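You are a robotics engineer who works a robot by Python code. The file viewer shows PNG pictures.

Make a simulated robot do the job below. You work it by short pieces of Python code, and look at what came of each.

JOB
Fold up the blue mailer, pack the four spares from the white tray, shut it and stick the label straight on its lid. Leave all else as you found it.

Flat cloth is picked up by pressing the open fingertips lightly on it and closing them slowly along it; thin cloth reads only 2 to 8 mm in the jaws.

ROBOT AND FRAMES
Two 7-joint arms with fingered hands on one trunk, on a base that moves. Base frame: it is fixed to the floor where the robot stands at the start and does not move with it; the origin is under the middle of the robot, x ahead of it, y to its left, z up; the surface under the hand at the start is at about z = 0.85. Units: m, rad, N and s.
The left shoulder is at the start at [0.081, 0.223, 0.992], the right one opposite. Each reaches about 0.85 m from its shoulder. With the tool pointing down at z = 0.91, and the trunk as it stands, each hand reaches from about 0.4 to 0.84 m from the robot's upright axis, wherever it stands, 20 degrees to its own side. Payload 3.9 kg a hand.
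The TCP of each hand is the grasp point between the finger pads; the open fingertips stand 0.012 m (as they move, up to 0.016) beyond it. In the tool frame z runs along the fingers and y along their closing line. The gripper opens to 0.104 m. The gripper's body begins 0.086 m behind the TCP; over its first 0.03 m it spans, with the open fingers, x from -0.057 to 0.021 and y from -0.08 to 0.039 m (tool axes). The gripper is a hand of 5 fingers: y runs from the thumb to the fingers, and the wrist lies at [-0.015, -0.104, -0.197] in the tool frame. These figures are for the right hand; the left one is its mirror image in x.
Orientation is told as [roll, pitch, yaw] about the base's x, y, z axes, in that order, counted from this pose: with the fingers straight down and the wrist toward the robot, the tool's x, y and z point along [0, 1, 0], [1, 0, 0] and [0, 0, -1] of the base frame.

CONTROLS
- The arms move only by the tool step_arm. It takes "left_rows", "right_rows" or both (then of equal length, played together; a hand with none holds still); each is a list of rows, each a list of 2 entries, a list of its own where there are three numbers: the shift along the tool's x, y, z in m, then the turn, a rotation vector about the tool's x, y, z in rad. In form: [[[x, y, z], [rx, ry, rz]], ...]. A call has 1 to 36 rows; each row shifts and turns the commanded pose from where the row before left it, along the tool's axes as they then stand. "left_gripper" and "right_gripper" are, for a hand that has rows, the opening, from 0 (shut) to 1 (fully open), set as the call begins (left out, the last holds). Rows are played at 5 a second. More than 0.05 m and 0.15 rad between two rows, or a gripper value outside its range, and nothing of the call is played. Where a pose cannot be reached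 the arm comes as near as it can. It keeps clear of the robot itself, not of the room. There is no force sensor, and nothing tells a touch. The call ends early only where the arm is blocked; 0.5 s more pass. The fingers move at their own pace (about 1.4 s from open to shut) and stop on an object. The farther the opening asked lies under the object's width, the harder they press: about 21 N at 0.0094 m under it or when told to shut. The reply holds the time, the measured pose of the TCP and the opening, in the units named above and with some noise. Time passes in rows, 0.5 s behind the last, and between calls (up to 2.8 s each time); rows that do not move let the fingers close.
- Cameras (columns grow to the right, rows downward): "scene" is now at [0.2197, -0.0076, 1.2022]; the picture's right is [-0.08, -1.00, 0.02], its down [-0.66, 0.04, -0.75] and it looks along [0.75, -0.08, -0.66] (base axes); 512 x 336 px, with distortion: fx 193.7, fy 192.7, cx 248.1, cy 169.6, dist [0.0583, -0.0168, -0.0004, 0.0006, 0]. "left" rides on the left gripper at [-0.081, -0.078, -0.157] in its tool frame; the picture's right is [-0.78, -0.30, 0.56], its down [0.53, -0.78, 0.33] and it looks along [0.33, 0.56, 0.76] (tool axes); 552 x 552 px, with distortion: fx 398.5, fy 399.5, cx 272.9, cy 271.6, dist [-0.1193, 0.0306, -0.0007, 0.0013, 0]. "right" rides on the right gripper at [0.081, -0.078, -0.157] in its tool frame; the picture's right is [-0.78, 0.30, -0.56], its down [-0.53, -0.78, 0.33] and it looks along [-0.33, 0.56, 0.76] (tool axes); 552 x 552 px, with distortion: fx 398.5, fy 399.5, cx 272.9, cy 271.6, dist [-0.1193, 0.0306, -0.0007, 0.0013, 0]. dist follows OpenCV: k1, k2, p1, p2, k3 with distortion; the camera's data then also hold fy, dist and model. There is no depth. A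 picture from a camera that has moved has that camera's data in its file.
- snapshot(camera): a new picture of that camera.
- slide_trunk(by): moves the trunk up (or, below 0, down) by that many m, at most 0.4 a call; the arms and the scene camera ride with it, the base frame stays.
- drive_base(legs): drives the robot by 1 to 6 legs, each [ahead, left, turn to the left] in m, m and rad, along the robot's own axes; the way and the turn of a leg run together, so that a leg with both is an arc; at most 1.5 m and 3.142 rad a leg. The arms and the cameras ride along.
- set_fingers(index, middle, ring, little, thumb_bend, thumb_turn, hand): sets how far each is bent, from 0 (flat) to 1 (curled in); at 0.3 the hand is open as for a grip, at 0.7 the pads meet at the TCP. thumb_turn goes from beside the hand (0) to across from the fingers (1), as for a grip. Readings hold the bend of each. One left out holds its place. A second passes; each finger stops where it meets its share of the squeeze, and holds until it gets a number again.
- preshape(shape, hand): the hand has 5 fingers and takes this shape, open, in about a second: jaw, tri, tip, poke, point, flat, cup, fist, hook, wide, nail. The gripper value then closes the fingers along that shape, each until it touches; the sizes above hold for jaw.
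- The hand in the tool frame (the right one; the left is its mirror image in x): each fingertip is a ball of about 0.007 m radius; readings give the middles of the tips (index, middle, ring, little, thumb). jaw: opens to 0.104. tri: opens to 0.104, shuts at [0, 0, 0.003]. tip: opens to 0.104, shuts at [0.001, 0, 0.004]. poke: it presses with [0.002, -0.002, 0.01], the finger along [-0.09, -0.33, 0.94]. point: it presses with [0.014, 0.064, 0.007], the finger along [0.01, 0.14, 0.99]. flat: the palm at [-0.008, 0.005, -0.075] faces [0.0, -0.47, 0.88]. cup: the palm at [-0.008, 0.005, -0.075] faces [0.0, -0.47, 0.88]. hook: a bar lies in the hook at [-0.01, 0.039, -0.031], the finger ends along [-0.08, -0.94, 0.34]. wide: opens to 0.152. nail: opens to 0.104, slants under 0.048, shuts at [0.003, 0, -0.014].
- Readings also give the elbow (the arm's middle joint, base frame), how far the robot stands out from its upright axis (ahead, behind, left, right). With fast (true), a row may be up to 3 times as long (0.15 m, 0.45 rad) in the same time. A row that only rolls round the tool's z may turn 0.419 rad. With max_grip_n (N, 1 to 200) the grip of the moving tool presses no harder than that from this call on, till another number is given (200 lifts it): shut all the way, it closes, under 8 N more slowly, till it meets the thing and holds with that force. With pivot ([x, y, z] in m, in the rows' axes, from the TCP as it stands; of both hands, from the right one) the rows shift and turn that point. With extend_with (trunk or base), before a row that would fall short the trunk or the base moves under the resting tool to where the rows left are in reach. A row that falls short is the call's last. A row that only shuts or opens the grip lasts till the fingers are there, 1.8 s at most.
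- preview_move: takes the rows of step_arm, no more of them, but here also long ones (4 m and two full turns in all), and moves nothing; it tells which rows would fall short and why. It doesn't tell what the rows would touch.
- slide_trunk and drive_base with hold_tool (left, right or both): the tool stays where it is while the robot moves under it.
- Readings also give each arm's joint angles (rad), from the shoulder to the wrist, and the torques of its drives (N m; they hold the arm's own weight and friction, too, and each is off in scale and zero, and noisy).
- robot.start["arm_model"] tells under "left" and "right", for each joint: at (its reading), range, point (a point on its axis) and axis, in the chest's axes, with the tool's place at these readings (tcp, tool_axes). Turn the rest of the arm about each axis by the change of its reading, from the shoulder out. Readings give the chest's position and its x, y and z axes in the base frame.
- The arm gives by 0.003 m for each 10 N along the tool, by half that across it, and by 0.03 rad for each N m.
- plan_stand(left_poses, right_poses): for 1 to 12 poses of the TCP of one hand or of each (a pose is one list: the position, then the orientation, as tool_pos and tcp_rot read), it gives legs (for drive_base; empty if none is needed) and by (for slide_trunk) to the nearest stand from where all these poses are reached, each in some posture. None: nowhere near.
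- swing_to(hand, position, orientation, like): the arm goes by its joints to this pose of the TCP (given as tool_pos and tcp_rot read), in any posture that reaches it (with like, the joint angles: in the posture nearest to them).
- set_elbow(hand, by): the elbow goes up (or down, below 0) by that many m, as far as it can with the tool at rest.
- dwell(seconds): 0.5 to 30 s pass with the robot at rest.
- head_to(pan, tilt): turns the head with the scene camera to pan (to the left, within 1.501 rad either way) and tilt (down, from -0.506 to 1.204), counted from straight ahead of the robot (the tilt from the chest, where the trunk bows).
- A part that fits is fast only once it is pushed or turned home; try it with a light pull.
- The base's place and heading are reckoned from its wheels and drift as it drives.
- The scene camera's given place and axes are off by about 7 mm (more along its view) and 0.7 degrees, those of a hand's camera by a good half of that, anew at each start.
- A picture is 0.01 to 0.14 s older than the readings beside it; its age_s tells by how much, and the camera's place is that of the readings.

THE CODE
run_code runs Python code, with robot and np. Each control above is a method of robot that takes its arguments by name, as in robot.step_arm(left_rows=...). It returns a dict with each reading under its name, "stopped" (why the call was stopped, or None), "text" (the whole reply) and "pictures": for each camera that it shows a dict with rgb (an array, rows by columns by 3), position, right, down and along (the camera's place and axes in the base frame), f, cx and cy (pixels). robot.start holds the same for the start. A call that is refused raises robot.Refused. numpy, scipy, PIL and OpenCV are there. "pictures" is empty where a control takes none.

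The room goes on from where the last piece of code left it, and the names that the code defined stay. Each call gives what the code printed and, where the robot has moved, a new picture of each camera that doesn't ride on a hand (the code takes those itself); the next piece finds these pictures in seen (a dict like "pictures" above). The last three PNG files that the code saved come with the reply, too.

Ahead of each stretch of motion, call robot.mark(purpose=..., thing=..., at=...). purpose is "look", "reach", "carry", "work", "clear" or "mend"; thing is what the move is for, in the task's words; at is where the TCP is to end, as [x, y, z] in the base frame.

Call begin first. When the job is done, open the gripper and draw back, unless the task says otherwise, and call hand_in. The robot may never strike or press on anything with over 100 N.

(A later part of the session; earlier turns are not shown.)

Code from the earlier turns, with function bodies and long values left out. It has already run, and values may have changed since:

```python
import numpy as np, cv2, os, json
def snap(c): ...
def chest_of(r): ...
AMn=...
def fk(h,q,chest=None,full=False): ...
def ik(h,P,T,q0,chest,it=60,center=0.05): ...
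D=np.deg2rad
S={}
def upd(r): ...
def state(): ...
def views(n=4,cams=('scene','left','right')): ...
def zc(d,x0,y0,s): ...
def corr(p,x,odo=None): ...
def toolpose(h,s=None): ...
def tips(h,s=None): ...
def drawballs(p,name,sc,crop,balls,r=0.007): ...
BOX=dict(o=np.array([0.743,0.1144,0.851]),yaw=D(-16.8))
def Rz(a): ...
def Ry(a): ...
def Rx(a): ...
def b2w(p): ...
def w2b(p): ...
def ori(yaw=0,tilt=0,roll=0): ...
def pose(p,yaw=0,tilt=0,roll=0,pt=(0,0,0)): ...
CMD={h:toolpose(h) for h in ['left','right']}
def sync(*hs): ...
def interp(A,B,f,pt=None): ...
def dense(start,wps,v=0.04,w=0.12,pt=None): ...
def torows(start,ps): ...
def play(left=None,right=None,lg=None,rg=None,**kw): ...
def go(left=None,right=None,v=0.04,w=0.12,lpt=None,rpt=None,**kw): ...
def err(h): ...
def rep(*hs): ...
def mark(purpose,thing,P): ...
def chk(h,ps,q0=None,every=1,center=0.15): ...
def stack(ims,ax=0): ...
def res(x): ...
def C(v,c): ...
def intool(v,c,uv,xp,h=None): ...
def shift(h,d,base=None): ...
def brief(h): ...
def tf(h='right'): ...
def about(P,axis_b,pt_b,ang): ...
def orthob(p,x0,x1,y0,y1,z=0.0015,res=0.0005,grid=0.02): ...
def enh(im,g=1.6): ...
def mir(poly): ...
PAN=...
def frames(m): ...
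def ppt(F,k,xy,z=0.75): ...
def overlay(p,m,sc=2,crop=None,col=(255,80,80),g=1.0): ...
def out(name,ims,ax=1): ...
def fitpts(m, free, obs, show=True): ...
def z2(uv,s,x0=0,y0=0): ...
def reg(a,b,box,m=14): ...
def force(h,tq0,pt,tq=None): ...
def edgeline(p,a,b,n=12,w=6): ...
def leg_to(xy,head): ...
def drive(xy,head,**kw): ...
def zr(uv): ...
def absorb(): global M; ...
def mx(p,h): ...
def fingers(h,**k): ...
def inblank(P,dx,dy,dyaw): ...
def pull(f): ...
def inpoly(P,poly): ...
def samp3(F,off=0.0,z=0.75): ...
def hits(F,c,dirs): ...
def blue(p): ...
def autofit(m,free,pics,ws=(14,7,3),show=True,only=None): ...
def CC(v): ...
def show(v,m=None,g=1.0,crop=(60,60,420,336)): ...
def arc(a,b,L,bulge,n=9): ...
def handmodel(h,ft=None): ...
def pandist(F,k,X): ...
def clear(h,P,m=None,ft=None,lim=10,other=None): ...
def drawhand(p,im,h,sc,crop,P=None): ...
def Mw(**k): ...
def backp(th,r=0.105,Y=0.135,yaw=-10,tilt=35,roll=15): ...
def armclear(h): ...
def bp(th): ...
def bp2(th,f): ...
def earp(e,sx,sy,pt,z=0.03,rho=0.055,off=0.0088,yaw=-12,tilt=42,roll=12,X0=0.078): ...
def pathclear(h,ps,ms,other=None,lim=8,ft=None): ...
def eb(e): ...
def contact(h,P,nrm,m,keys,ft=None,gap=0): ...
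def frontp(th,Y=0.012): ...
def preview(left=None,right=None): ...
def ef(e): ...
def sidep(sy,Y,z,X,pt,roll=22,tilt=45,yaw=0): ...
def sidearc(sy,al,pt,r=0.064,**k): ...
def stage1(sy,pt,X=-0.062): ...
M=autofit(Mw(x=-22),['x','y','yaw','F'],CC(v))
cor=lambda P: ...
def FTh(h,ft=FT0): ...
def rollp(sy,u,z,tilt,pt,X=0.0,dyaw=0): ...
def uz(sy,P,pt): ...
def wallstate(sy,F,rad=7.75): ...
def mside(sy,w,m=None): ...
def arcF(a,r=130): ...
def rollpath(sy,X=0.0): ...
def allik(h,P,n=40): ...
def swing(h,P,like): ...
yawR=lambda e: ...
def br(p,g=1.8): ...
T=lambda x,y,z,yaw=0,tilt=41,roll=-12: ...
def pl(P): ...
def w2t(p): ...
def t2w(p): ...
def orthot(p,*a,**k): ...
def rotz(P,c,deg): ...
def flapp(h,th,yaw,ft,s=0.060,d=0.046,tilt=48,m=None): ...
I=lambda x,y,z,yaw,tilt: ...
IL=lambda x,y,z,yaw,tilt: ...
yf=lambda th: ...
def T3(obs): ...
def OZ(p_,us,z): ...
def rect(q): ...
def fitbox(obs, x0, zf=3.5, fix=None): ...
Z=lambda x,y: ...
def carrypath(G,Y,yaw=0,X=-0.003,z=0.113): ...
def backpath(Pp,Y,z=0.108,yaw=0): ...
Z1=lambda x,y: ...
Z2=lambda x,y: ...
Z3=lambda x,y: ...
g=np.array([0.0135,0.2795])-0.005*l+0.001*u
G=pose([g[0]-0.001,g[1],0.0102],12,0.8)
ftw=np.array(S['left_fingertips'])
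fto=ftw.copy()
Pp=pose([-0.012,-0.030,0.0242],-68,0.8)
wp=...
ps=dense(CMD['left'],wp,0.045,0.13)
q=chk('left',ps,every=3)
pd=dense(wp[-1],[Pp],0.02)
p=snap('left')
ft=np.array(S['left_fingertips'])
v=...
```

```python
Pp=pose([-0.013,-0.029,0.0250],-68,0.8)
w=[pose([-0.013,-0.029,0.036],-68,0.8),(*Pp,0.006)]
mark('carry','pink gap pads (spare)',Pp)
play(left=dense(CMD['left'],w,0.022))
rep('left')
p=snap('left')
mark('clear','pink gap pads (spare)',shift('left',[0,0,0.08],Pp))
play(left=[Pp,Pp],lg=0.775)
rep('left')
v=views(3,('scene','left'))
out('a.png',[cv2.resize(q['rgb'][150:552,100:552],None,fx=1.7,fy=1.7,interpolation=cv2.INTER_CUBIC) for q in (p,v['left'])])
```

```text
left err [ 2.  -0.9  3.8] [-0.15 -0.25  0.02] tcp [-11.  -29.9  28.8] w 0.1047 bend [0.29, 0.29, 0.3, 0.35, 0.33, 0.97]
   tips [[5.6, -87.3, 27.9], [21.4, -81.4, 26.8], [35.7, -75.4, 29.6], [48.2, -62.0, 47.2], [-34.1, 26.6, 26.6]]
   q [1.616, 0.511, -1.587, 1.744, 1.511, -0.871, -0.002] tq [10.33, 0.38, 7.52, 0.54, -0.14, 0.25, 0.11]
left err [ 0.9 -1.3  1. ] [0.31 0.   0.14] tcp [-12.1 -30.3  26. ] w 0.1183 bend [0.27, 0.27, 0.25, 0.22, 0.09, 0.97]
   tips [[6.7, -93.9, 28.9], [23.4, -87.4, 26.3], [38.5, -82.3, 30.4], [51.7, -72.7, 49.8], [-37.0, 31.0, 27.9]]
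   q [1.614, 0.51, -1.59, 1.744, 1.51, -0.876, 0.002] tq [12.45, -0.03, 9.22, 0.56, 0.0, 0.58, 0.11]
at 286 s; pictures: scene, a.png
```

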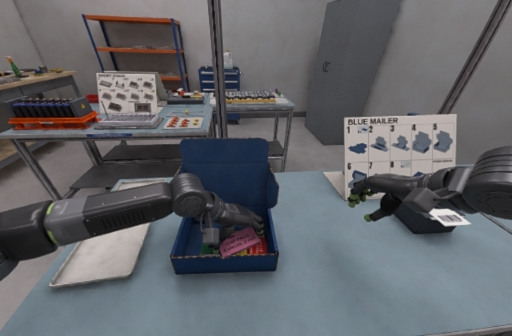

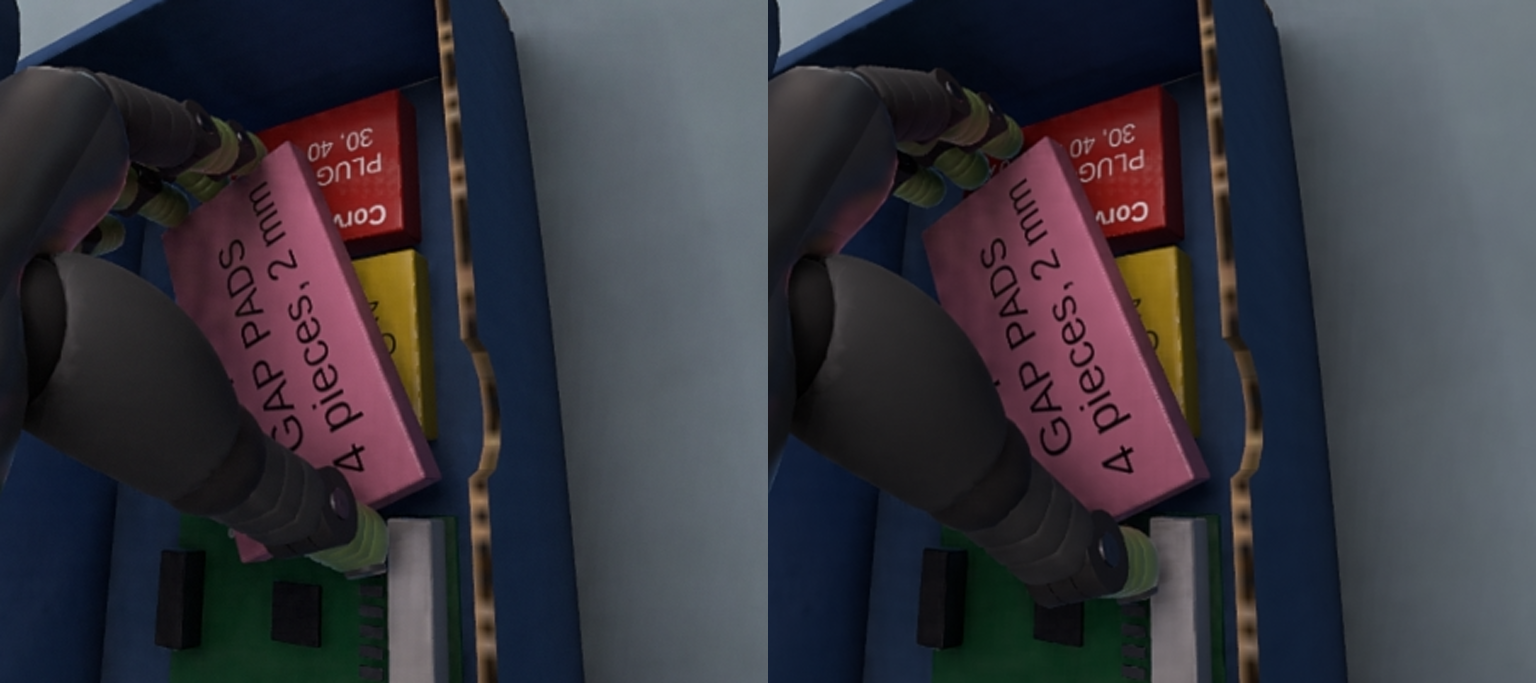

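```python
for k in ['B','F','lid','tuck','dL','dR','iL','sL']: print(k,np.round(np.array(PAN[k]),1).tolist() if not isinstance(PAN[k],(tuple,dict)) else PAN[k])
print(robot.start['arm_model']['left']['range'],robot.start['arm_model']['right']['range'])
```

```text
B ('base', (79.5, 0), (0, -1, 0), [(79.5, 120.8), (155.5, 120.8), (155.5, -120.8), (79.5, -120.8)])
F ('base', (-79.5, 0), (0, 1, 0), [(-79.5, 120.8), (-154.7, 120.8), (-154.7, 11.3), (-149, 9.8), (-145, 5.6), (-143.4, 0), (-145, -5.6), (-149, -9.8), (-154.7, -11.3), (-154.7, -120.8), (-79.5, -120.8)])
lid ('B', (155.5, 0), (0, -1, 0), [(155.5, 112.8), (310, 112.8), (310, -112.8), (155.5, -112.8)])
tuck ('lid', (310, 0), (0, -1, 0), [(310, 107.5), (359, 107.5), (369, 105), (376, 98), (379, 88), (379, -88), (376, -98), (369, -105), (359, -107.5), (310, -107.5)])
dL ('lid', (0, 112.5), (1, 0, 0), [(157.3, 112.5), (159, 122), (168, 138), (181, 152), (200, 166), (222.8, 178.3), (280, 178.3), (303, 112.5)])
dR ('lid', (0, -112.5), (-1, 0, 0), [(157.3, -112.5), (159, -122), (168, -138), (181, -152), (200, -166), (222.8, -178.3), (280, -178.3), (303, -112.5)])
iL ('sL', (0, 205.6), (1, 0, 0), [(-76.4, 205.6), (-73.3, 278.8), (73.3, 278.8), (76.4, 205.6)])
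sL ('oL', (0, 199.3), (1, 0, 0), [(-76.6, 199.3), (-76.4, 205.6), (76.4, 205.6), (76.6, 199.3)])
[[-1.15192, 2.96706], [-0.40143, 2.56563], [-2.56563, 2.56563], [0.03491, 2.51327], [-2.86234, 2.86234], [-2.00713, 2.00713], [-3.00197, 3.00197]] [[-1.15192, 2.96706], [-0.40143, 2.56563], [-2.56563, 2.56563], [0.03491, 2.51327], [-2.86234, 2.86234], [-2.00713, 2.00713], [-3.00197, 3.00197]]
at 286 s; pictures: none, as the robot has not moved
```

```python
FTC=np.array([[0.006,0.007,0.004],[-0.011,0.007,0.004],[-0.027,0.008,0],[-0.042,0.01,-0.012],[0,-0.008,0.003]])
FTO=np.array([[0.006,0.059,0.003],[-0.011,0.059,0.004],[-0.028,0.06,0],[-0.043,0.057,-0.019],[0,-0.06,0.002]])
def ftat(g,h='right'):
    f=FTC*(1-g)+FTO*g; f=f.copy(); f[:,2]+=0.004*4*g*(1-g)*np.array([1,1,1,1,0.8]); return np.array([mx(p,h) for p in f])
def Met(e,t,m=None,**k):
    m=dict(m or M); m['lid']=180-e-m['B']; m['tuck']=t
    if e<70:
        th=np.interp(e,[0,45,60,70],[87,87,84,73]); m['dL']=max(m['dL'],th); m['dR']=max(m['dR'],th)
    m.update(k); return m
def tpt(m,r,y=0,off=0):
    F=frames(m); return ppt(F,'tuck',[310+r,y],0.75-off)[0]   # off>0 = outer face side
print(180-M['B']-M['lid'], tpt(M,69), tpt(M,50,0,5))
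def rpose(p,tilt,sw=0,pt=(0,0,0.003),yaw=None):
    T=ori(M['yaw'] if yaw is None else yaw,tilt,0)@Ry(D(sw)); return b2w(p)-T@np.array(pt,float),T
print('shoulder',np.round(w2b(fk('right',np.array(S['right_joint angles']),chest_of(S),True)[2][1]),3))
seq=[(86.5,-2,12),(78,10,18),(78,40,35),(82,70,55),(85,100,72),(70,88,72),(52,70,68),(45,103,55),(33,103,50),(21,103,45)]
for sw in (0,25,-25):
    print('sw',sw); q=np.array(S['right_joint angles'])
    for e,t,tl in seq:
        m=Met(e,t); P=rpose(tpt(m,50),tl,sw)
        q,er,mg,pts=ik('right',P[0],P[1],q,chest_of(S),it=60,center=0.15)
        print((e,t,tl),np.round(tpt(m,50),3),np.round(q,2),'e %.3f m %.2f'%(er,mg),'elb',np.round(w2b(pts[3]),2),'wr',np.round(w2b(pts[5]),2))
```

```text
86.5 [ 0.06954856 -0.00061305  0.29991214] [ 0.075044   -0.00066101  0.28104953]
shoulder [-0.438 -0.257  0.254]
sw 0
(86.5, -2, 12) [ 0.07  -0.001  0.281] [ 2.16  0.25 -1.57  1.53  1.21 -1.52  1.34] e 0.000 m 0.49 elb [-0.15 -0.3   0.41] wr [-0.07 -0.01  0.46]
(78, 10, 18) [ 0.03  -0.     0.274] [ 2.23  0.28 -1.62  1.77  1.15 -1.54  1.55] e 0.000 m 0.47 elb [-0.16 -0.31  0.42] wr [-0.13 -0.01  0.43]
(78, 40, 35) [ 0.009 -0.     0.259] [ 2.23  0.26 -1.72  2.04  0.83 -1.66  1.84] e 0.000 m 0.35 elb [-0.16 -0.31  0.42] wr [-0.19 -0.01  0.36]
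(82, 70, 55) [ 0.01 -0.    0.24] [ 2.01  0.21 -1.8   2.16  0.28 -1.94  1.88] e 0.000 m 0.07 elb [-0.13 -0.29  0.36] wr [-0.21 -0.01  0.27]
(85, 100, 72) [ 0.019 -0.     0.218] [ 0.98  0.19 -1.22  2.11 -0.9  -1.55  1.08] e 0.000 m 0.40 elb [-0.18 -0.29  0.05] wr [-0.2  -0.01  0.18]
(70, 88, 72) [-0.02   0.     0.206] [ 0.62  0.04 -1.05  2.19 -1.13 -1.31  0.85] e 0.000 m 0.32 elb [-0.27 -0.24 -0.03] wr [-0.24 -0.01  0.17]
(52, 70, 68) [-0.062  0.001  0.183] [ 0.44 -0.02 -1.08  2.27 -1.23 -1.3   0.76] e 0.000 m 0.24 elb [-0.32 -0.22 -0.05] wr [-0.29 -0.01  0.16]
(45, 103, 55) [-0.055  0.     0.144] [ 0.4  -0.08 -1.02  2.27 -1.06 -1.4   0.66] e 0.000 m 0.24 elb [-0.33 -0.21 -0.05] wr [-0.28 -0.01  0.17]
(33, 103, 50) [-0.066  0.001  0.114] [ 0.33 -0.09 -1.02  2.27 -1.06 -1.41  0.65] e 0.000 m 0.24 elb [-0.36 -0.21 -0.06] wr [-0.29 -0.01  0.16]
(21, 103, 45) [-0.07   0.001  0.083] [ 0.28 -0.09 -1.    2.26 -1.02 -1.42  0.66] e 0.000 m 0.25 elb [-0.37 -0.21 -0.06] wr [-0.29 -0.01  0.15]
sw 25
(86.5, -2, 12) [ 0.07  -0.001  0.281] [ 1.93  0.48 -1.34  1.73  1.1  -1.3   1.48] e 0.000 m 0.71 elb [-0.14 -0.38  0.33] wr [-0.07 -0.1   0.43]
(78, 10, 18) [ 0.03  -0.     0.274] [ 1.93  0.52 -1.36  1.96  0.97 -1.34  1.64] e 0.000 m 0.55 elb [-0.15 -0.39  0.33] wr [-0.12 -0.1   0.41]
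(78, 40, 35) [ 0.009 -0.     0.259] [ 1.79  0.54 -1.37  2.21  0.52 -1.45  1.75] e 0.000 m 0.30 elb [-0.14 -0.39  0.29] wr [-0.18 -0.1   0.34]
(82, 70, 55) [ 0.01 -0.    0.24] [ 1.37  0.5  -1.27  2.31 -0.14 -1.45  1.54] e 0.000 m 0.20 elb [-0.15 -0.38  0.17] wr [-0.19 -0.1   0.26]
(85, 100, 72) [ 0.019 -0.     0.218] [ 0.98  0.49 -1.17  2.23 -0.71 -1.13  1.45] e 0.000 m 0.28 elb [-0.2  -0.38  0.07] wr [-0.18 -0.1   0.17]
(70, 88, 72) [-0.02   0.     0.206] [ 0.76  0.42 -1.07  2.33 -0.79 -1.09  1.28] e 0.000 m 0.19 elb [-0.24 -0.36  0.02] wr [-0.22 -0.1   0.16]
(52, 70, 68) [-0.062  0.001  0.183] [ 0.55  0.34 -1.04  2.43 -0.83 -1.09  1.12] e 0.000 m 0.08 elb [-0.29 -0.34 -0.02] wr [-0.26 -0.1   0.15]
(45, 103, 55) [-0.055  0.     0.144] [ 0.48  0.27 -0.94  2.43 -0.62 -1.17  1.01] e 0.000 m 0.09 elb [-0.31 -0.32 -0.04] wr [-0.26 -0.1   0.16]
(33, 103, 50) [-0.066  0.001  0.114] [ 0.38  0.24 -0.92  2.43 -0.61 -1.17  0.98] e 0.000 m 0.08 elb [-0.33 -0.31 -0.05] wr [-0.27 -0.1   0.15]
(21, 103, 45) [-0.07   0.001  0.083] [ 0.31  0.24 -0.9   2.41 -0.58 -1.16  0.98] e 0.000 m 0.10 elb [-0.36 -0.31 -0.06] wr [-0.27 -0.1   0.13]
sw -25
(86.5, -2, 12) [ 0.07  -0.001  0.281] [ 2.27 -0.03 -1.78  1.29  1.27 -1.69  1.14] e 0.000 m 0.31 elb [-0.17 -0.21  0.44] wr [-0.07  0.07  0.44]
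(78, 10, 18) [ 0.03  -0.     0.274] [ 2.37 -0.01 -1.83  1.53  1.29 -1.71  1.37] e 0.000 m 0.30 elb [-0.19 -0.22  0.46] wr [-0.13  0.07  0.42]
(78, 40, 35) [ 0.009 -0.     0.259] [ 2.42 -0.06 -1.93  1.78  1.12 -1.78  1.74] e 0.000 m 0.23 elb [-0.2  -0.21  0.47] wr [-0.18  0.07  0.35]
(82, 70, 55) [ 0.01 -0.    0.24] [ 2.38 -0.2  -2.1   1.88  0.91 -1.96  2.08] e 0.000 m 0.05 elb [-0.2  -0.16  0.45] wr [-0.2   0.07  0.26]
(85, 100, 72) [ 0.019 -0.     0.218] [ 2.36 -0.4  -2.37  1.82  0.92 -2.01  2.43] e 0.017 m 0.00 elb [-0.21 -0.1   0.43] wr [-0.18  0.07  0.18]
(70, 88, 72) [-0.02   0.     0.206] [ 2.41 -0.4  -2.34  1.9   1.06 -2.01  2.54] e 0.049 m 0.00 elb [-0.22 -0.1   0.44] wr [-0.2   0.06  0.19]
(52, 70, 68) [-0.062  0.001  0.183] [ 2.43 -0.4  -2.26  1.98  1.2  -2.01  2.63] e 0.069 m 0.00 elb [-0.22 -0.1   0.45] wr [-0.24  0.06  0.19]
(45, 103, 55) [-0.055  0.     0.144] [ 2.31 -0.4  -2.21  1.97  1.13 -2.01  2.47] e 0.022 m 0.00 elb [-0.2  -0.1   0.42] wr [-0.25  0.07  0.18]
(33, 103, 50) [-0.066  0.001  0.114] [ 2.24 -0.4  -2.2   1.97  1.13 -2.01  2.47] e 0.020 m 0.00 elb [-0.19 -0.1   0.4 ] wr [-0.26  0.07  0.16]
(21, 103, 45) [-0.07   0.001  0.083] [ 2.15 -0.4  -2.21  1.96  1.11 -2.01  2.44] e 0.012 m 0.00 elb [-0.18 -0.1   0.38] wr [-0.27  0.07  0.15]
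at 286 s; pictures: none, as the robot has not moved
```

```python
print(np.round(w2b(np.array([*S['robot x, y, heading'][:2],0.85])),3), np.rad2deg(S['robot x, y, heading'][2]-BOX['yaw']), S['trunk travel left (down, up)'],S['chest position'],S['chest axes'])
for Y in (-0.6,-0.4,0,0.3): print('edge',np.round(w2b(t2w([0,Y,0])),3))
ps=dense(CMD['right'],[rpose(tpt(Met(e,t),50),tl,20) for e,t,tl in seq],0.3,0.5)
print(robot.preview_move(right_rows=torows(CMD['right'],ps))['text'])
```

```text
[-0.488 -0.03  -0.001] 3.068964058516726 [-0.225, 0.167] [0.3468, 0.4298, 1.1089] [[0.899, -0.4257, -0.103], [0.4281, 0.9037, 0.0013], [0.0925, -0.0453, 0.9947]]
edge [-0.2   -0.748  0.   ]
edge [-0.21  -0.548  0.   ]
edge [-0.228 -0.149  0.   ]
edge [-0.243  0.151  0.   ]
every row is in reach
right fingertips at the last pose, as now bent (base frame): [[0.755, 0.26, 0.958], [0.753, 0.241, 0.958], [0.746, 0.226, 0.957], [0.735, 0.211, 0.963], [0.725, 0.267, 0.927]]
at 286 s; pictures: scene
```

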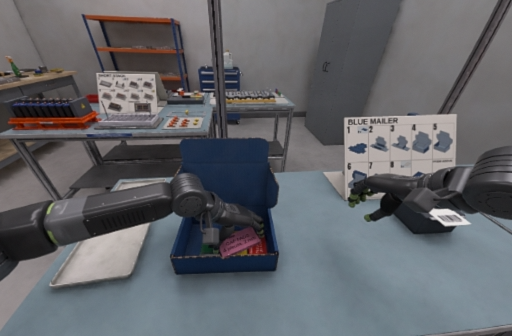

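```python
def chest_shift(d):
    c,Cc=chest_of(S); return c+Rz(BOX['yaw'])@np.array(d,float),Cc
def manifold(h,P,q0,chest,step=0.06,n=70):
    rg=AMn[h]['rg']; q,e,m,pts=ik(h,P[0],P[1],q0,chest,it=80,center=0.15)
    if e>0.002: return []
    res=[(m,w2b(pts[3]),q.copy())]
    for sg in (1,-1):
        qq=q.copy(); prev=None
        for i in range(n):
            p,t,pts,axs=fk(h,qq,chest,True); J=np.vstack([np.cross(axs,p-pts).T,0.25*axs.T]); nv=np.linalg.svd(J)[2][-1]
            if prev is None: nv=nv*sg
            elif nv@prev<0: nv=-nv
            prev=nv; qq,e,m,pts=ik(h,P[0],P[1],qq+step*nv,chest,it=4,center=0)
            if m<0.03 or e>0.002: break
            res.append((m,w2b(pts[3]),qq.copy()))
    return res
for d in ([0,0,0],[-0.08,0,0],[-0.08,0.1,0],[-0.06,-0.08,0]):
  for sw in (10,30):
    ch=chest_shift(d); q=np.array(S['right_joint angles']); s=''
    for e,t,tl in [(86.5,-2,12),(78,40,35),(85,100,68),(52,70,68),(45,103,55),(21,103,45)]:
        r=manifold('right',rpose(tpt(Met(e,t),50),tl,sw),q,ch)
        if not r: s+=' | none'; continue
        q=r[0][2]; b=max(r,key=lambda a:a[0]); top=max(r,key=lambda a:a[1][2])
        s+=' | m%.2f top(%.2f,%.2f)'%(b[0],top[1][0],top[1][2])
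    print(d,sw,s)
```

```text
[0, 0, 0] 10  | m0.71 top(-0.29,0.55) | m0.39 top(-0.32,0.56) | m0.31 top(-0.23,0.48) | m0.16 top(-0.13,0.14) | m0.16 top(-0.14,0.14) | m0.17 top(-0.15,0.11)
[0, 0, 0] 30  | m0.75 top(-0.27,0.53) | m0.28 top(-0.29,0.54) | m0.27 top(-0.17,0.44) | m0.08 top(-0.13,0.35) | m0.08 top(-0.15,0.42) | m0.10 top(-0.14,0.38)
[-0.08, 0, 0] 10  | m0.65 top(-0.31,0.51) | m0.63 top(-0.36,0.54) | m0.55 top(-0.26,0.44) | m0.34 top(-0.27,0.44) | m0.35 top(-0.27,0.45) | m0.36 top(-0.26,0.43)
[-0.08, 0, 0] 30  | m0.84 top(-0.30,0.50) | m0.55 top(-0.32,0.51) | m0.53 top(-0.23,0.41) | m0.30 top(-0.22,0.40) | m0.31 top(-0.23,0.40) | m0.31 top(-0.21,0.37)
[-0.08, 0.1, 0] 10  | m0.83 top(-0.32,0.51) | m0.47 top(-0.35,0.52) | m0.38 top(-0.25,0.41) | m0.15 top(-0.23,0.39) | m0.16 top(-0.24,0.41) | m0.17 top(-0.22,0.38)
[-0.08, 0.1, 0] 30  | m0.99 top(-0.32,0.49) | m0.45 top(-0.34,0.47) | m0.43 top(-0.26,0.38) | m0.18 top(-0.26,0.35) | m0.19 top(-0.26,0.36) | m0.19 top(-0.25,0.32)
[-0.06, -0.08, 0] 10  | m0.45 top(-0.30,0.50) | m0.55 top(-0.37,0.53) | m0.53 top(-0.27,0.45) | m0.47 top(-0.17,0.27) | m0.44 top(-0.26,0.43) | m0.43 top(-0.24,0.41)
[-0.06, -0.08, 0] 30  | m0.65 top(-0.29,0.51) | m0.63 top(-0.32,0.52) | m0.62 top(-0.23,0.43) | m0.41 top(-0.24,0.43) | m0.42 top(-0.23,0.42) | m0.42 top(-0.21,0.38)
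at 286 s; pictures: none, as the robot has not moved
```

```python
WL=pose([0.02,0.275,0.185],-72,0)
wp=[(*shift('left',[0,0,0.022],Pp),0.022),pose([-0.014,-0.029,0.085],-68),pose([-0.03,-0.018,0.118],-68),pose([-0.075,0.04,0.135],-66),pose([-0.095,0.15,0.15],-66),pose([-0.06,0.25,0.175],-70),WL]
ps=dense(CMD['left'],wp,0.048)
pc_=pathclear('left',ps,M,lim=25); print(len(ps),pc_); chk('left',ps,every=4)
assert min(d[0] for k,d in pc_.items())>=10
mark('clear','pink gap pads (spare)',WL)
play(left=ps)
v=views(2); 
hd=S['robot x, y, heading'][2]
back=np.array([-0.08*np.cos(hd),-0.08*np.sin(hd),0])
mark('reach','tuck flap of the lid',CMD['right'][0]+back)
a,b=drive(np.array(S['robot x, y, heading'][:2])+back[:2],hd)
print(a,b); rep()
v=views(4)
m=autofit(M,['x','y','yaw','lid','tuck','dL','dR'],CC(v)); show(v,m)
```

```text
13 {'index:sR': (17, 0), 'index:iR': (17, 0), 'indextip:iR': (18, 0), 'index:eBR': (19, 0), 'indextip:sR': (20, 1), 'indextip:eBR': (21, 0), 'little:lid': (21, 1), 'littletip:B': (22, 0), 'index:eFR': (22, 0), 'littletip:lid': (22, 1), 'little:B': (23, 0), 'indextip:eFR': (23, 0), 'index:oR': (23, 0), 'indextip:oR': (24, 0), 'middletip:iR': (24, 0), 'middle:iR': (24, 0), 'palm:lid': (25, 1)}
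0 [ 1.56  0.51 -1.47  1.74  1.5  -0.98 -0.02] e 0.0000 m 0.77 elbow [-0.17  0.35  0.23] wrist [-0.04  0.08  0.24]
4 [ 1.62  0.75 -1.25  2.02  1.61 -1.2   0.09] e 0.0000 m 0.49 elbow [-0.22  0.41  0.25] wrist [-0.1   0.14  0.33]
8 [ 1.57  1.11 -1.11  1.99  1.89 -1.31 -0.33] e 0.0000 m 0.53 elbow [-0.31  0.48  0.25] wrist [-0.11  0.29  0.36]
12 [ 1.66  0.94 -1.14  1.35  1.97 -1.56 -0.81] e 0.0000 m 0.45 elbow [-0.27  0.45  0.26] wrist [0.   0.38 0.38]
leg [-0.08  0.    0.  ]
[ 0.348   0.4352 -0.439 ] [ 0.2757  0.4646 -0.437 ]
left err [-1.   4.6  0.3] [-0.14  0.25 -0.1 ] tcp [-59.2 272.4 185.3] w 0.1183 bend [0.27, 0.27, 0.25, 0.22, 0.09, 0.97]
   tips [[-45.0, 207.5, 187.7], [-27.9, 212.8, 185.0], [-12.4, 216.8, 188.9], [1.6, 225.3, 208.2], [-79.6, 335.2, 187.7]]
   q [1.794, 0.965, -1.347, 1.361, 2.068, -1.478, -0.84] tq [11.18, -1.75, 8.24, -0.29, 0.75, 0.29, 0.07]
right err [-3.3  4.4 -0.2] [ 0.01 -0.02 -0.07] tcp [-122.  -322.9  158.5] w 0.0273 bend [0.49, 0.45, 0.45, 0.45, 0.72, 1.0]
   tips [[-90.7, -307.0, 158.7], [-80.4, -323.1, 160.1], [-77.1, -339.4, 164.3], [-72.9, -353.7, 176.1], [-129.0, -326.0, 153.9]]
   q [1.799, 1.478, -1.381, 2.258, 1.337, -1.155, 0.639] tq [5.51, -1.81, 7.41, -2.33, -0.65, 0.64, -0.37]
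{'x': -0.8, 'y': 0.2, 'yaw': -0.5, 'lid': 3.7, 'tuck': 3.8, 'dL': 73.5, 'dR': 78.8} n [329, 111, 460] med 0.28
at 291 s; pictures: scene, a.png, b.png
```

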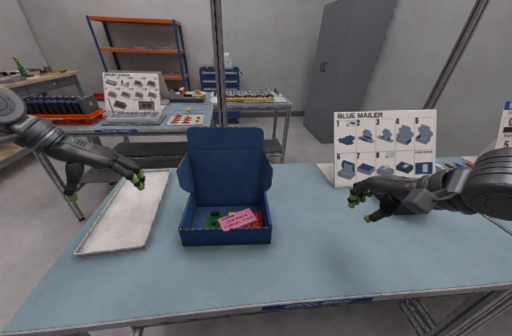

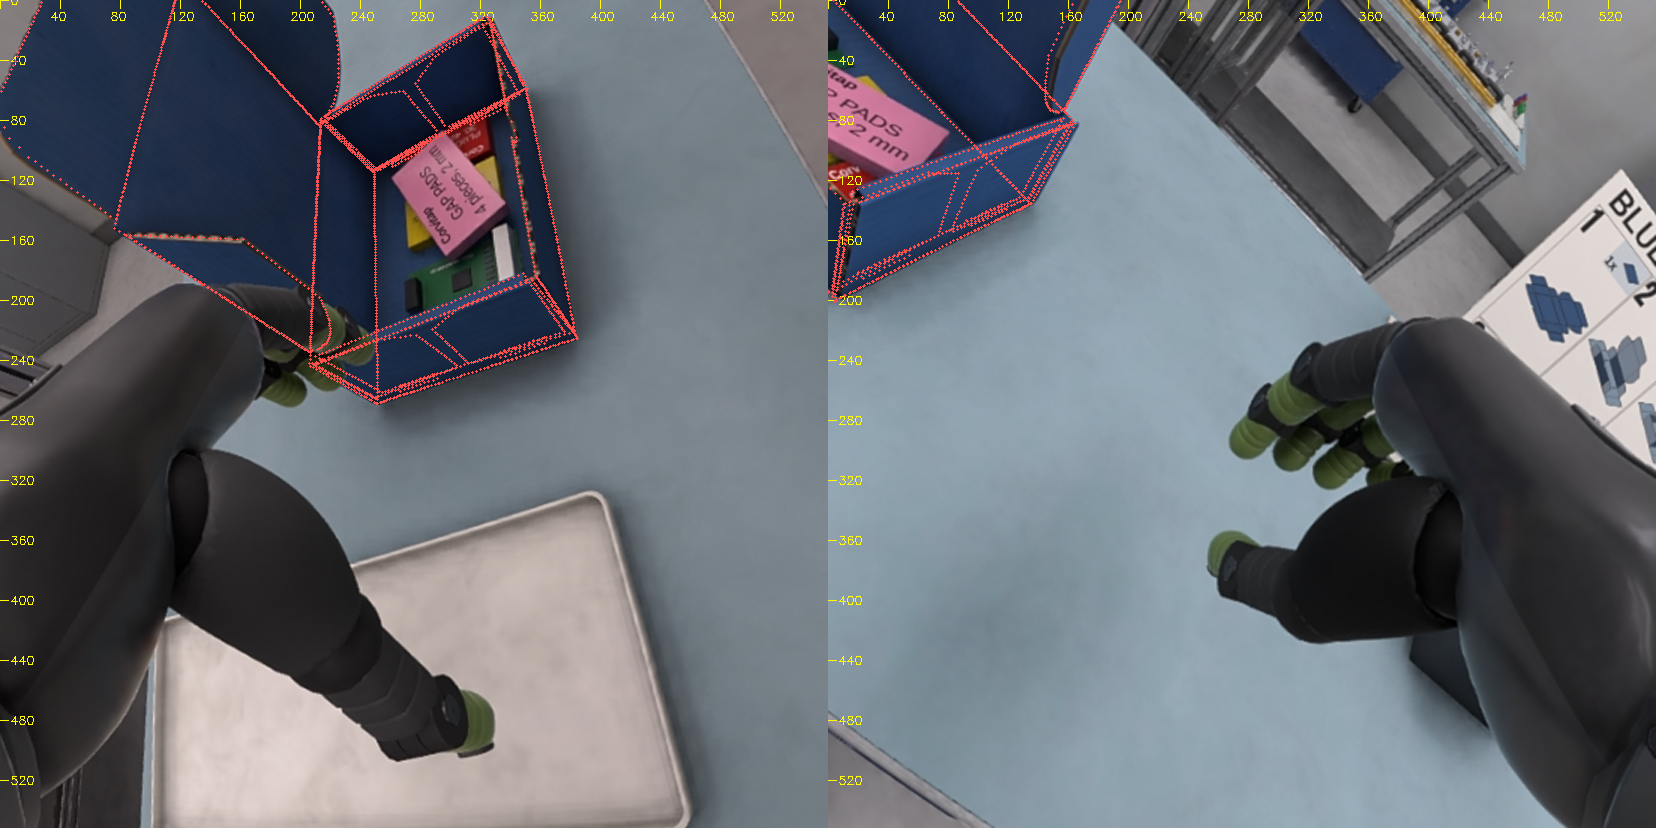

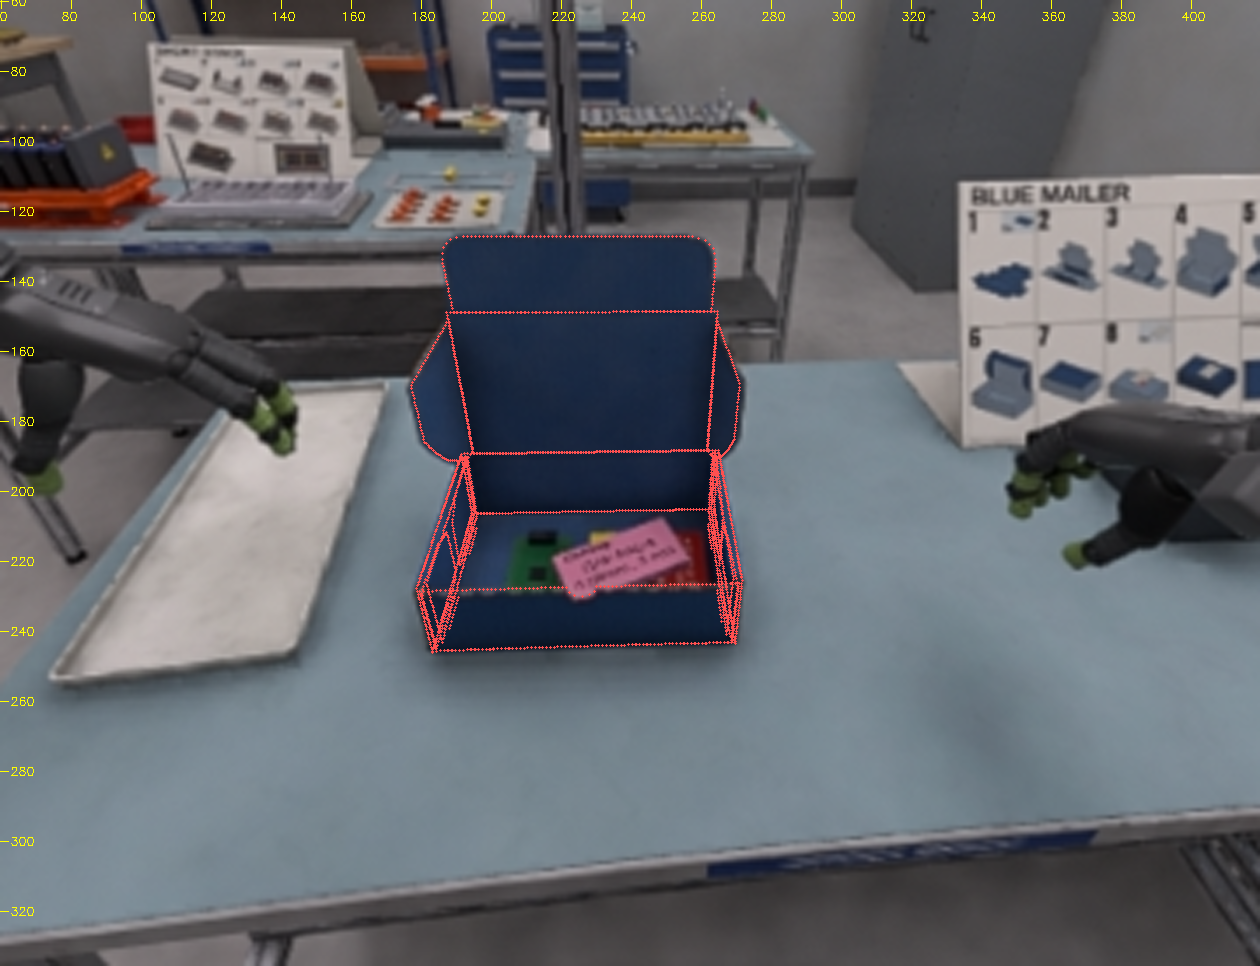

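```python
sync('left','right'); M=Mw(x=-0.8,y=0.2,yaw=-0.5,lid=4,tuck=2,dL=73.5,dR=78)
SW=18
pp=tpt(M,50,4); print(pp)
A0=rpose(pp+[0,0,0.045],12,SW)
wp=[pose([-0.09,-0.25,0.24],10,10),rpose([-0.02,-0.14,0.32],12,SW*0.6,yaw=5),rpose([0.05,-0.04,0.338],12,SW),A0]
ps=dense(CMD['right'],wp,0.048)
pc_=pathclear('right',ps,M,lim=30,ft=ftat(0.45),other=CMD['left']); print(len(ps),pc_); chk('right',ps,every=3)
assert min(d[0] for k,d in pc_.items())>=12
mark('reach','tuck flap of the lid',rpose(pp,12,SW))
play(right=ps,rg=0.4)
rep('right')
v=views(3)
m=autofit(M,['x','y','yaw','lid','tuck'],CC(v)); show(v,m)
```

```text
[0.07005951 0.00358177 0.28092277]
12 {'thumbtip:tuck': (25, 11), 'middletip:tuck': (26, 8), 'ringtip:tuck': (26, 8), 'other': (225, 11, 'other thumbtip-index')}
0 [ 1.8   1.36 -1.29  2.23  1.32 -1.26  0.74] e 0.0000 m 0.28 elbow [-0.42 -0.57  0.27] wrist [-0.24 -0.34  0.36]
3 [ 1.97  1.02 -1.3   2.05  1.31 -1.44  0.96] e 0.0000 m 0.46 elbow [-0.33 -0.52  0.32] wrist [-0.21 -0.27  0.43]
6 [ 2.07  0.73 -1.34  1.75  1.32 -1.4   1.06] e 0.0000 m 0.61 elbow [-0.28 -0.45  0.36] wrist [-0.16 -0.2   0.49]
9 [ 2.04  0.4  -1.35  1.37  1.23 -1.32  1.15] e 0.0000 m 0.69 elbow [-0.23 -0.35  0.37] wrist [-0.09 -0.11  0.5 ]
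11 [ 2.01  0.26 -1.35  1.23  1.18 -1.29  1.14] e 0.0000 m 0.66 elbow [-0.21 -0.31  0.37] wrist [-0.07 -0.07  0.49]
right err [-0.3  0.  -0.1] [-0.18  0.03 -0.19] tcp [ 69.2   2.7 328.6] w 0.042 bend [0.63, 0.93, 0.95, 0.96, 0.42, 1.0]
   tips [[94.0, -0.7, 348.4], [57.9, -20.0, 368.5], [52.5, -38.0, 371.1], [51.3, -51.0, 373.7], [36.8, -0.7, 336.6]]
   q [1.995, 0.276, -1.325, 1.264, 1.152, -1.314, 1.157] tq [16.35, 0.82, 6.7, -1.32, -0.82, 0.65, -0.42]
{'x': -1.7, 'y': 0.6, 'yaw': -0.4, 'lid': 4.6, 'tuck': -0.9} n [329, 108, 457] med 0.25
at 294 s; pictures: scene, a.png, b.png
```

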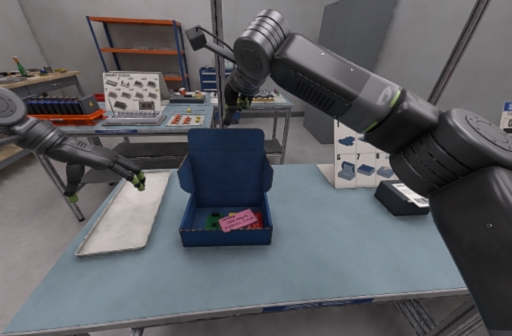

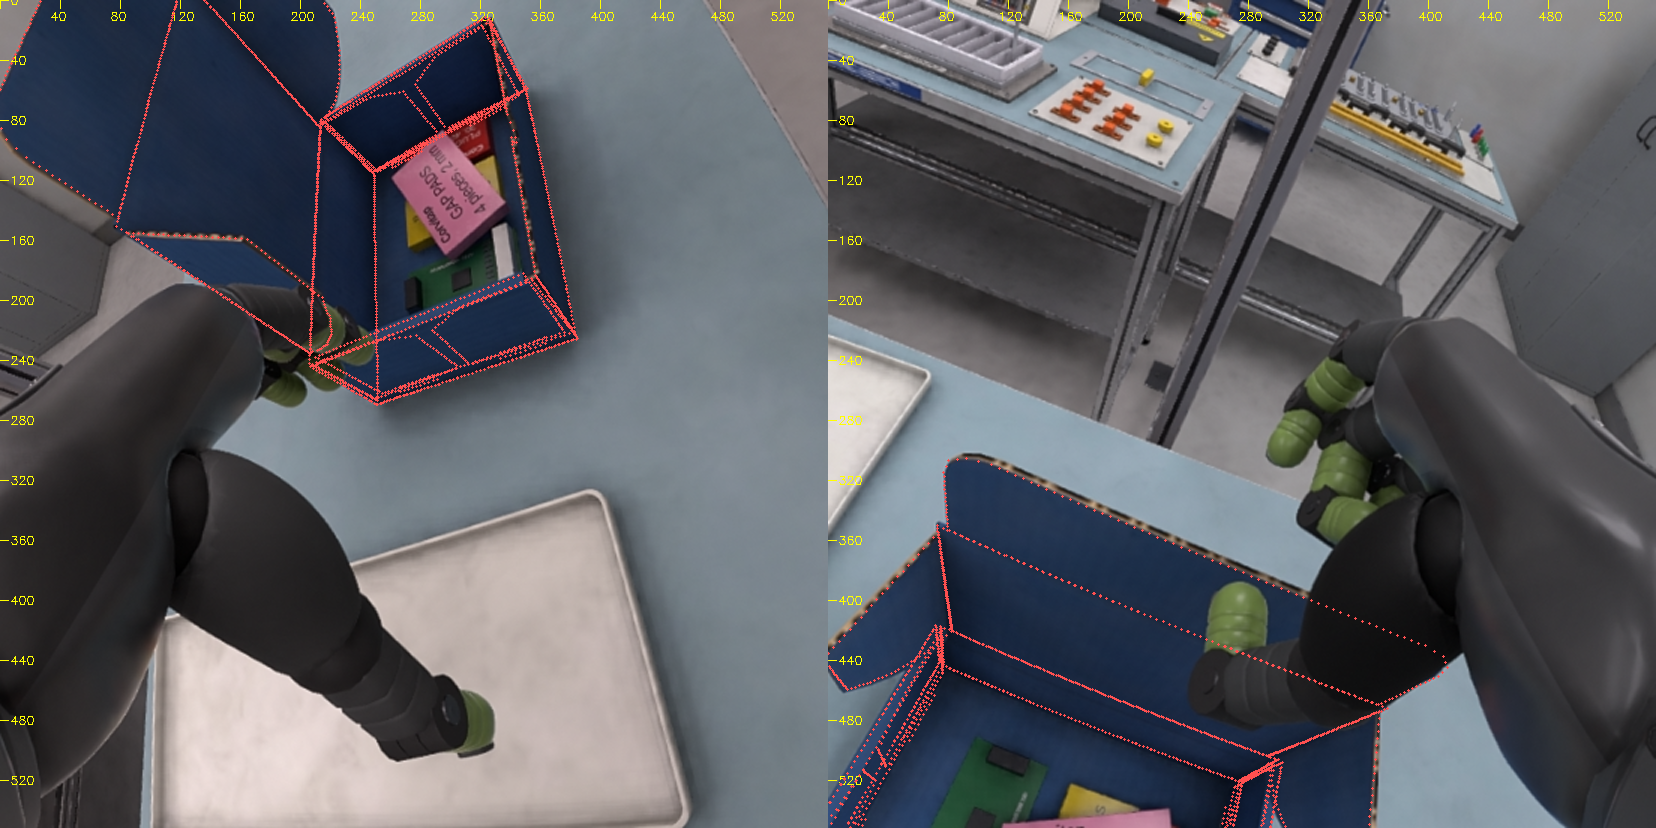

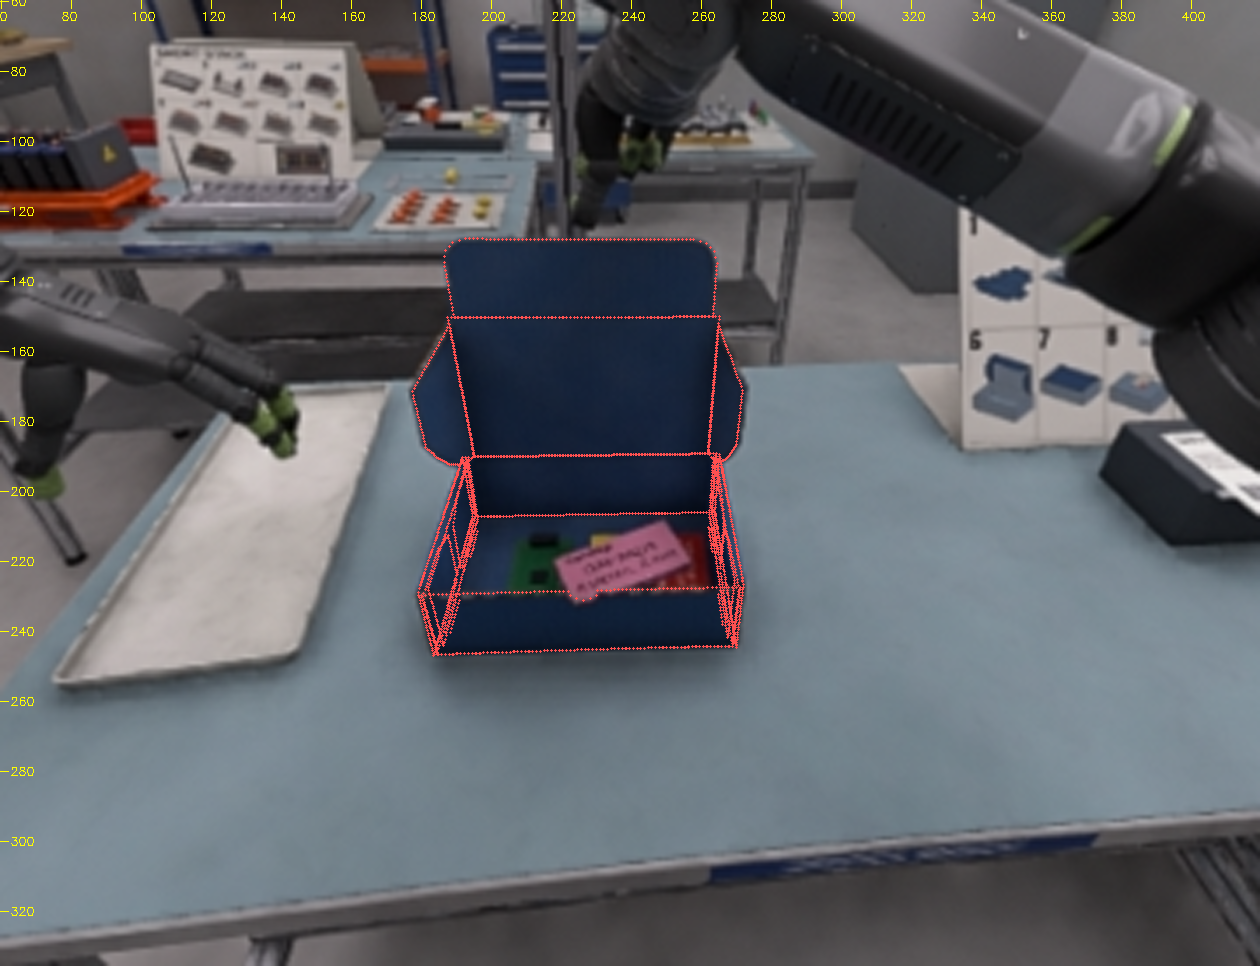

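```python
print(S['right_shape'],S['left_shape'])
M=Mw(x=-1.3,y=0.4,yaw=-0.45,lid=4.5,tuck=-0.5)
pp=tpt(M,51,4); print(pp)
G=rpose(pp,12,SW)
mark('reach','tuck flap of the lid',G)
upd(robot.preshape(shape='jaw',hand='right'))
print(S['right_bend'],S['right_fingertips'])
ps=dense(CMD['right'],[G],0.016)
print(pathclear('right',ps,M,lim=25,ft=ftat(0.3)))
play(right=ps+[G],rg=0.22)
rep('right')
v=views(2)
m=autofit(M,['x','y','yaw','lid','tuck'],CC(v)); show(v,m)
```

```text
nail wide
[0.06990817 0.00384084 0.28196368]
[0.33, 0.34, 0.37, 0.41, 0.32, 0.96] [[0.0057, 0.0539, 0.0041], [-0.0109, 0.0543, 0.0057], [-0.0273, 0.0513, 0.0021], [-0.0432, 0.0493, -0.0153], [0.0014, -0.0594, 0.0019]]
{'thumbtip:tuck': (14, 0), 'indextip:tuck': (16, 2), 'middletip:tuck': (17, 1), 'littletip:tuck': (17, 2), 'ringtip:tuck': (18, 2), 'thumb:tuck': (19, 1), 'middle:tuck': (19, 2), 'index:tuck': (19, 2), 'little:tuck': (19, 2), 'ring:tuck': (21, 2)}
right err [-1.  -1.1 -0.5] [-0.18  0.03 -0.24] tcp [ 68.3   1.8 284.3] w 0.0261 bend [0.6, 0.6, 0.6, 0.6, 0.6, 1.0]
   tips [[88.3, 8.5, 286.6], [88.3, -7.6, 280.8], [89.7, -24.0, 280.4], [89.4, -43.1, 287.6], [47.2, 3.0, 277.4]]
   q [1.943, 0.316, -1.374, 1.361, 1.107, -1.269, 1.234] tq [17.05, -0.63, 7.25, -2.32, -0.85, 0.56, -0.47]
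{'x': -1.5, 'y': 0.5, 'yaw': -0.4, 'lid': 4.3, 'tuck': 0.4} n [328, 107, 452] med 0.22
at 297 s; pictures: scene, a.png, b.png
```

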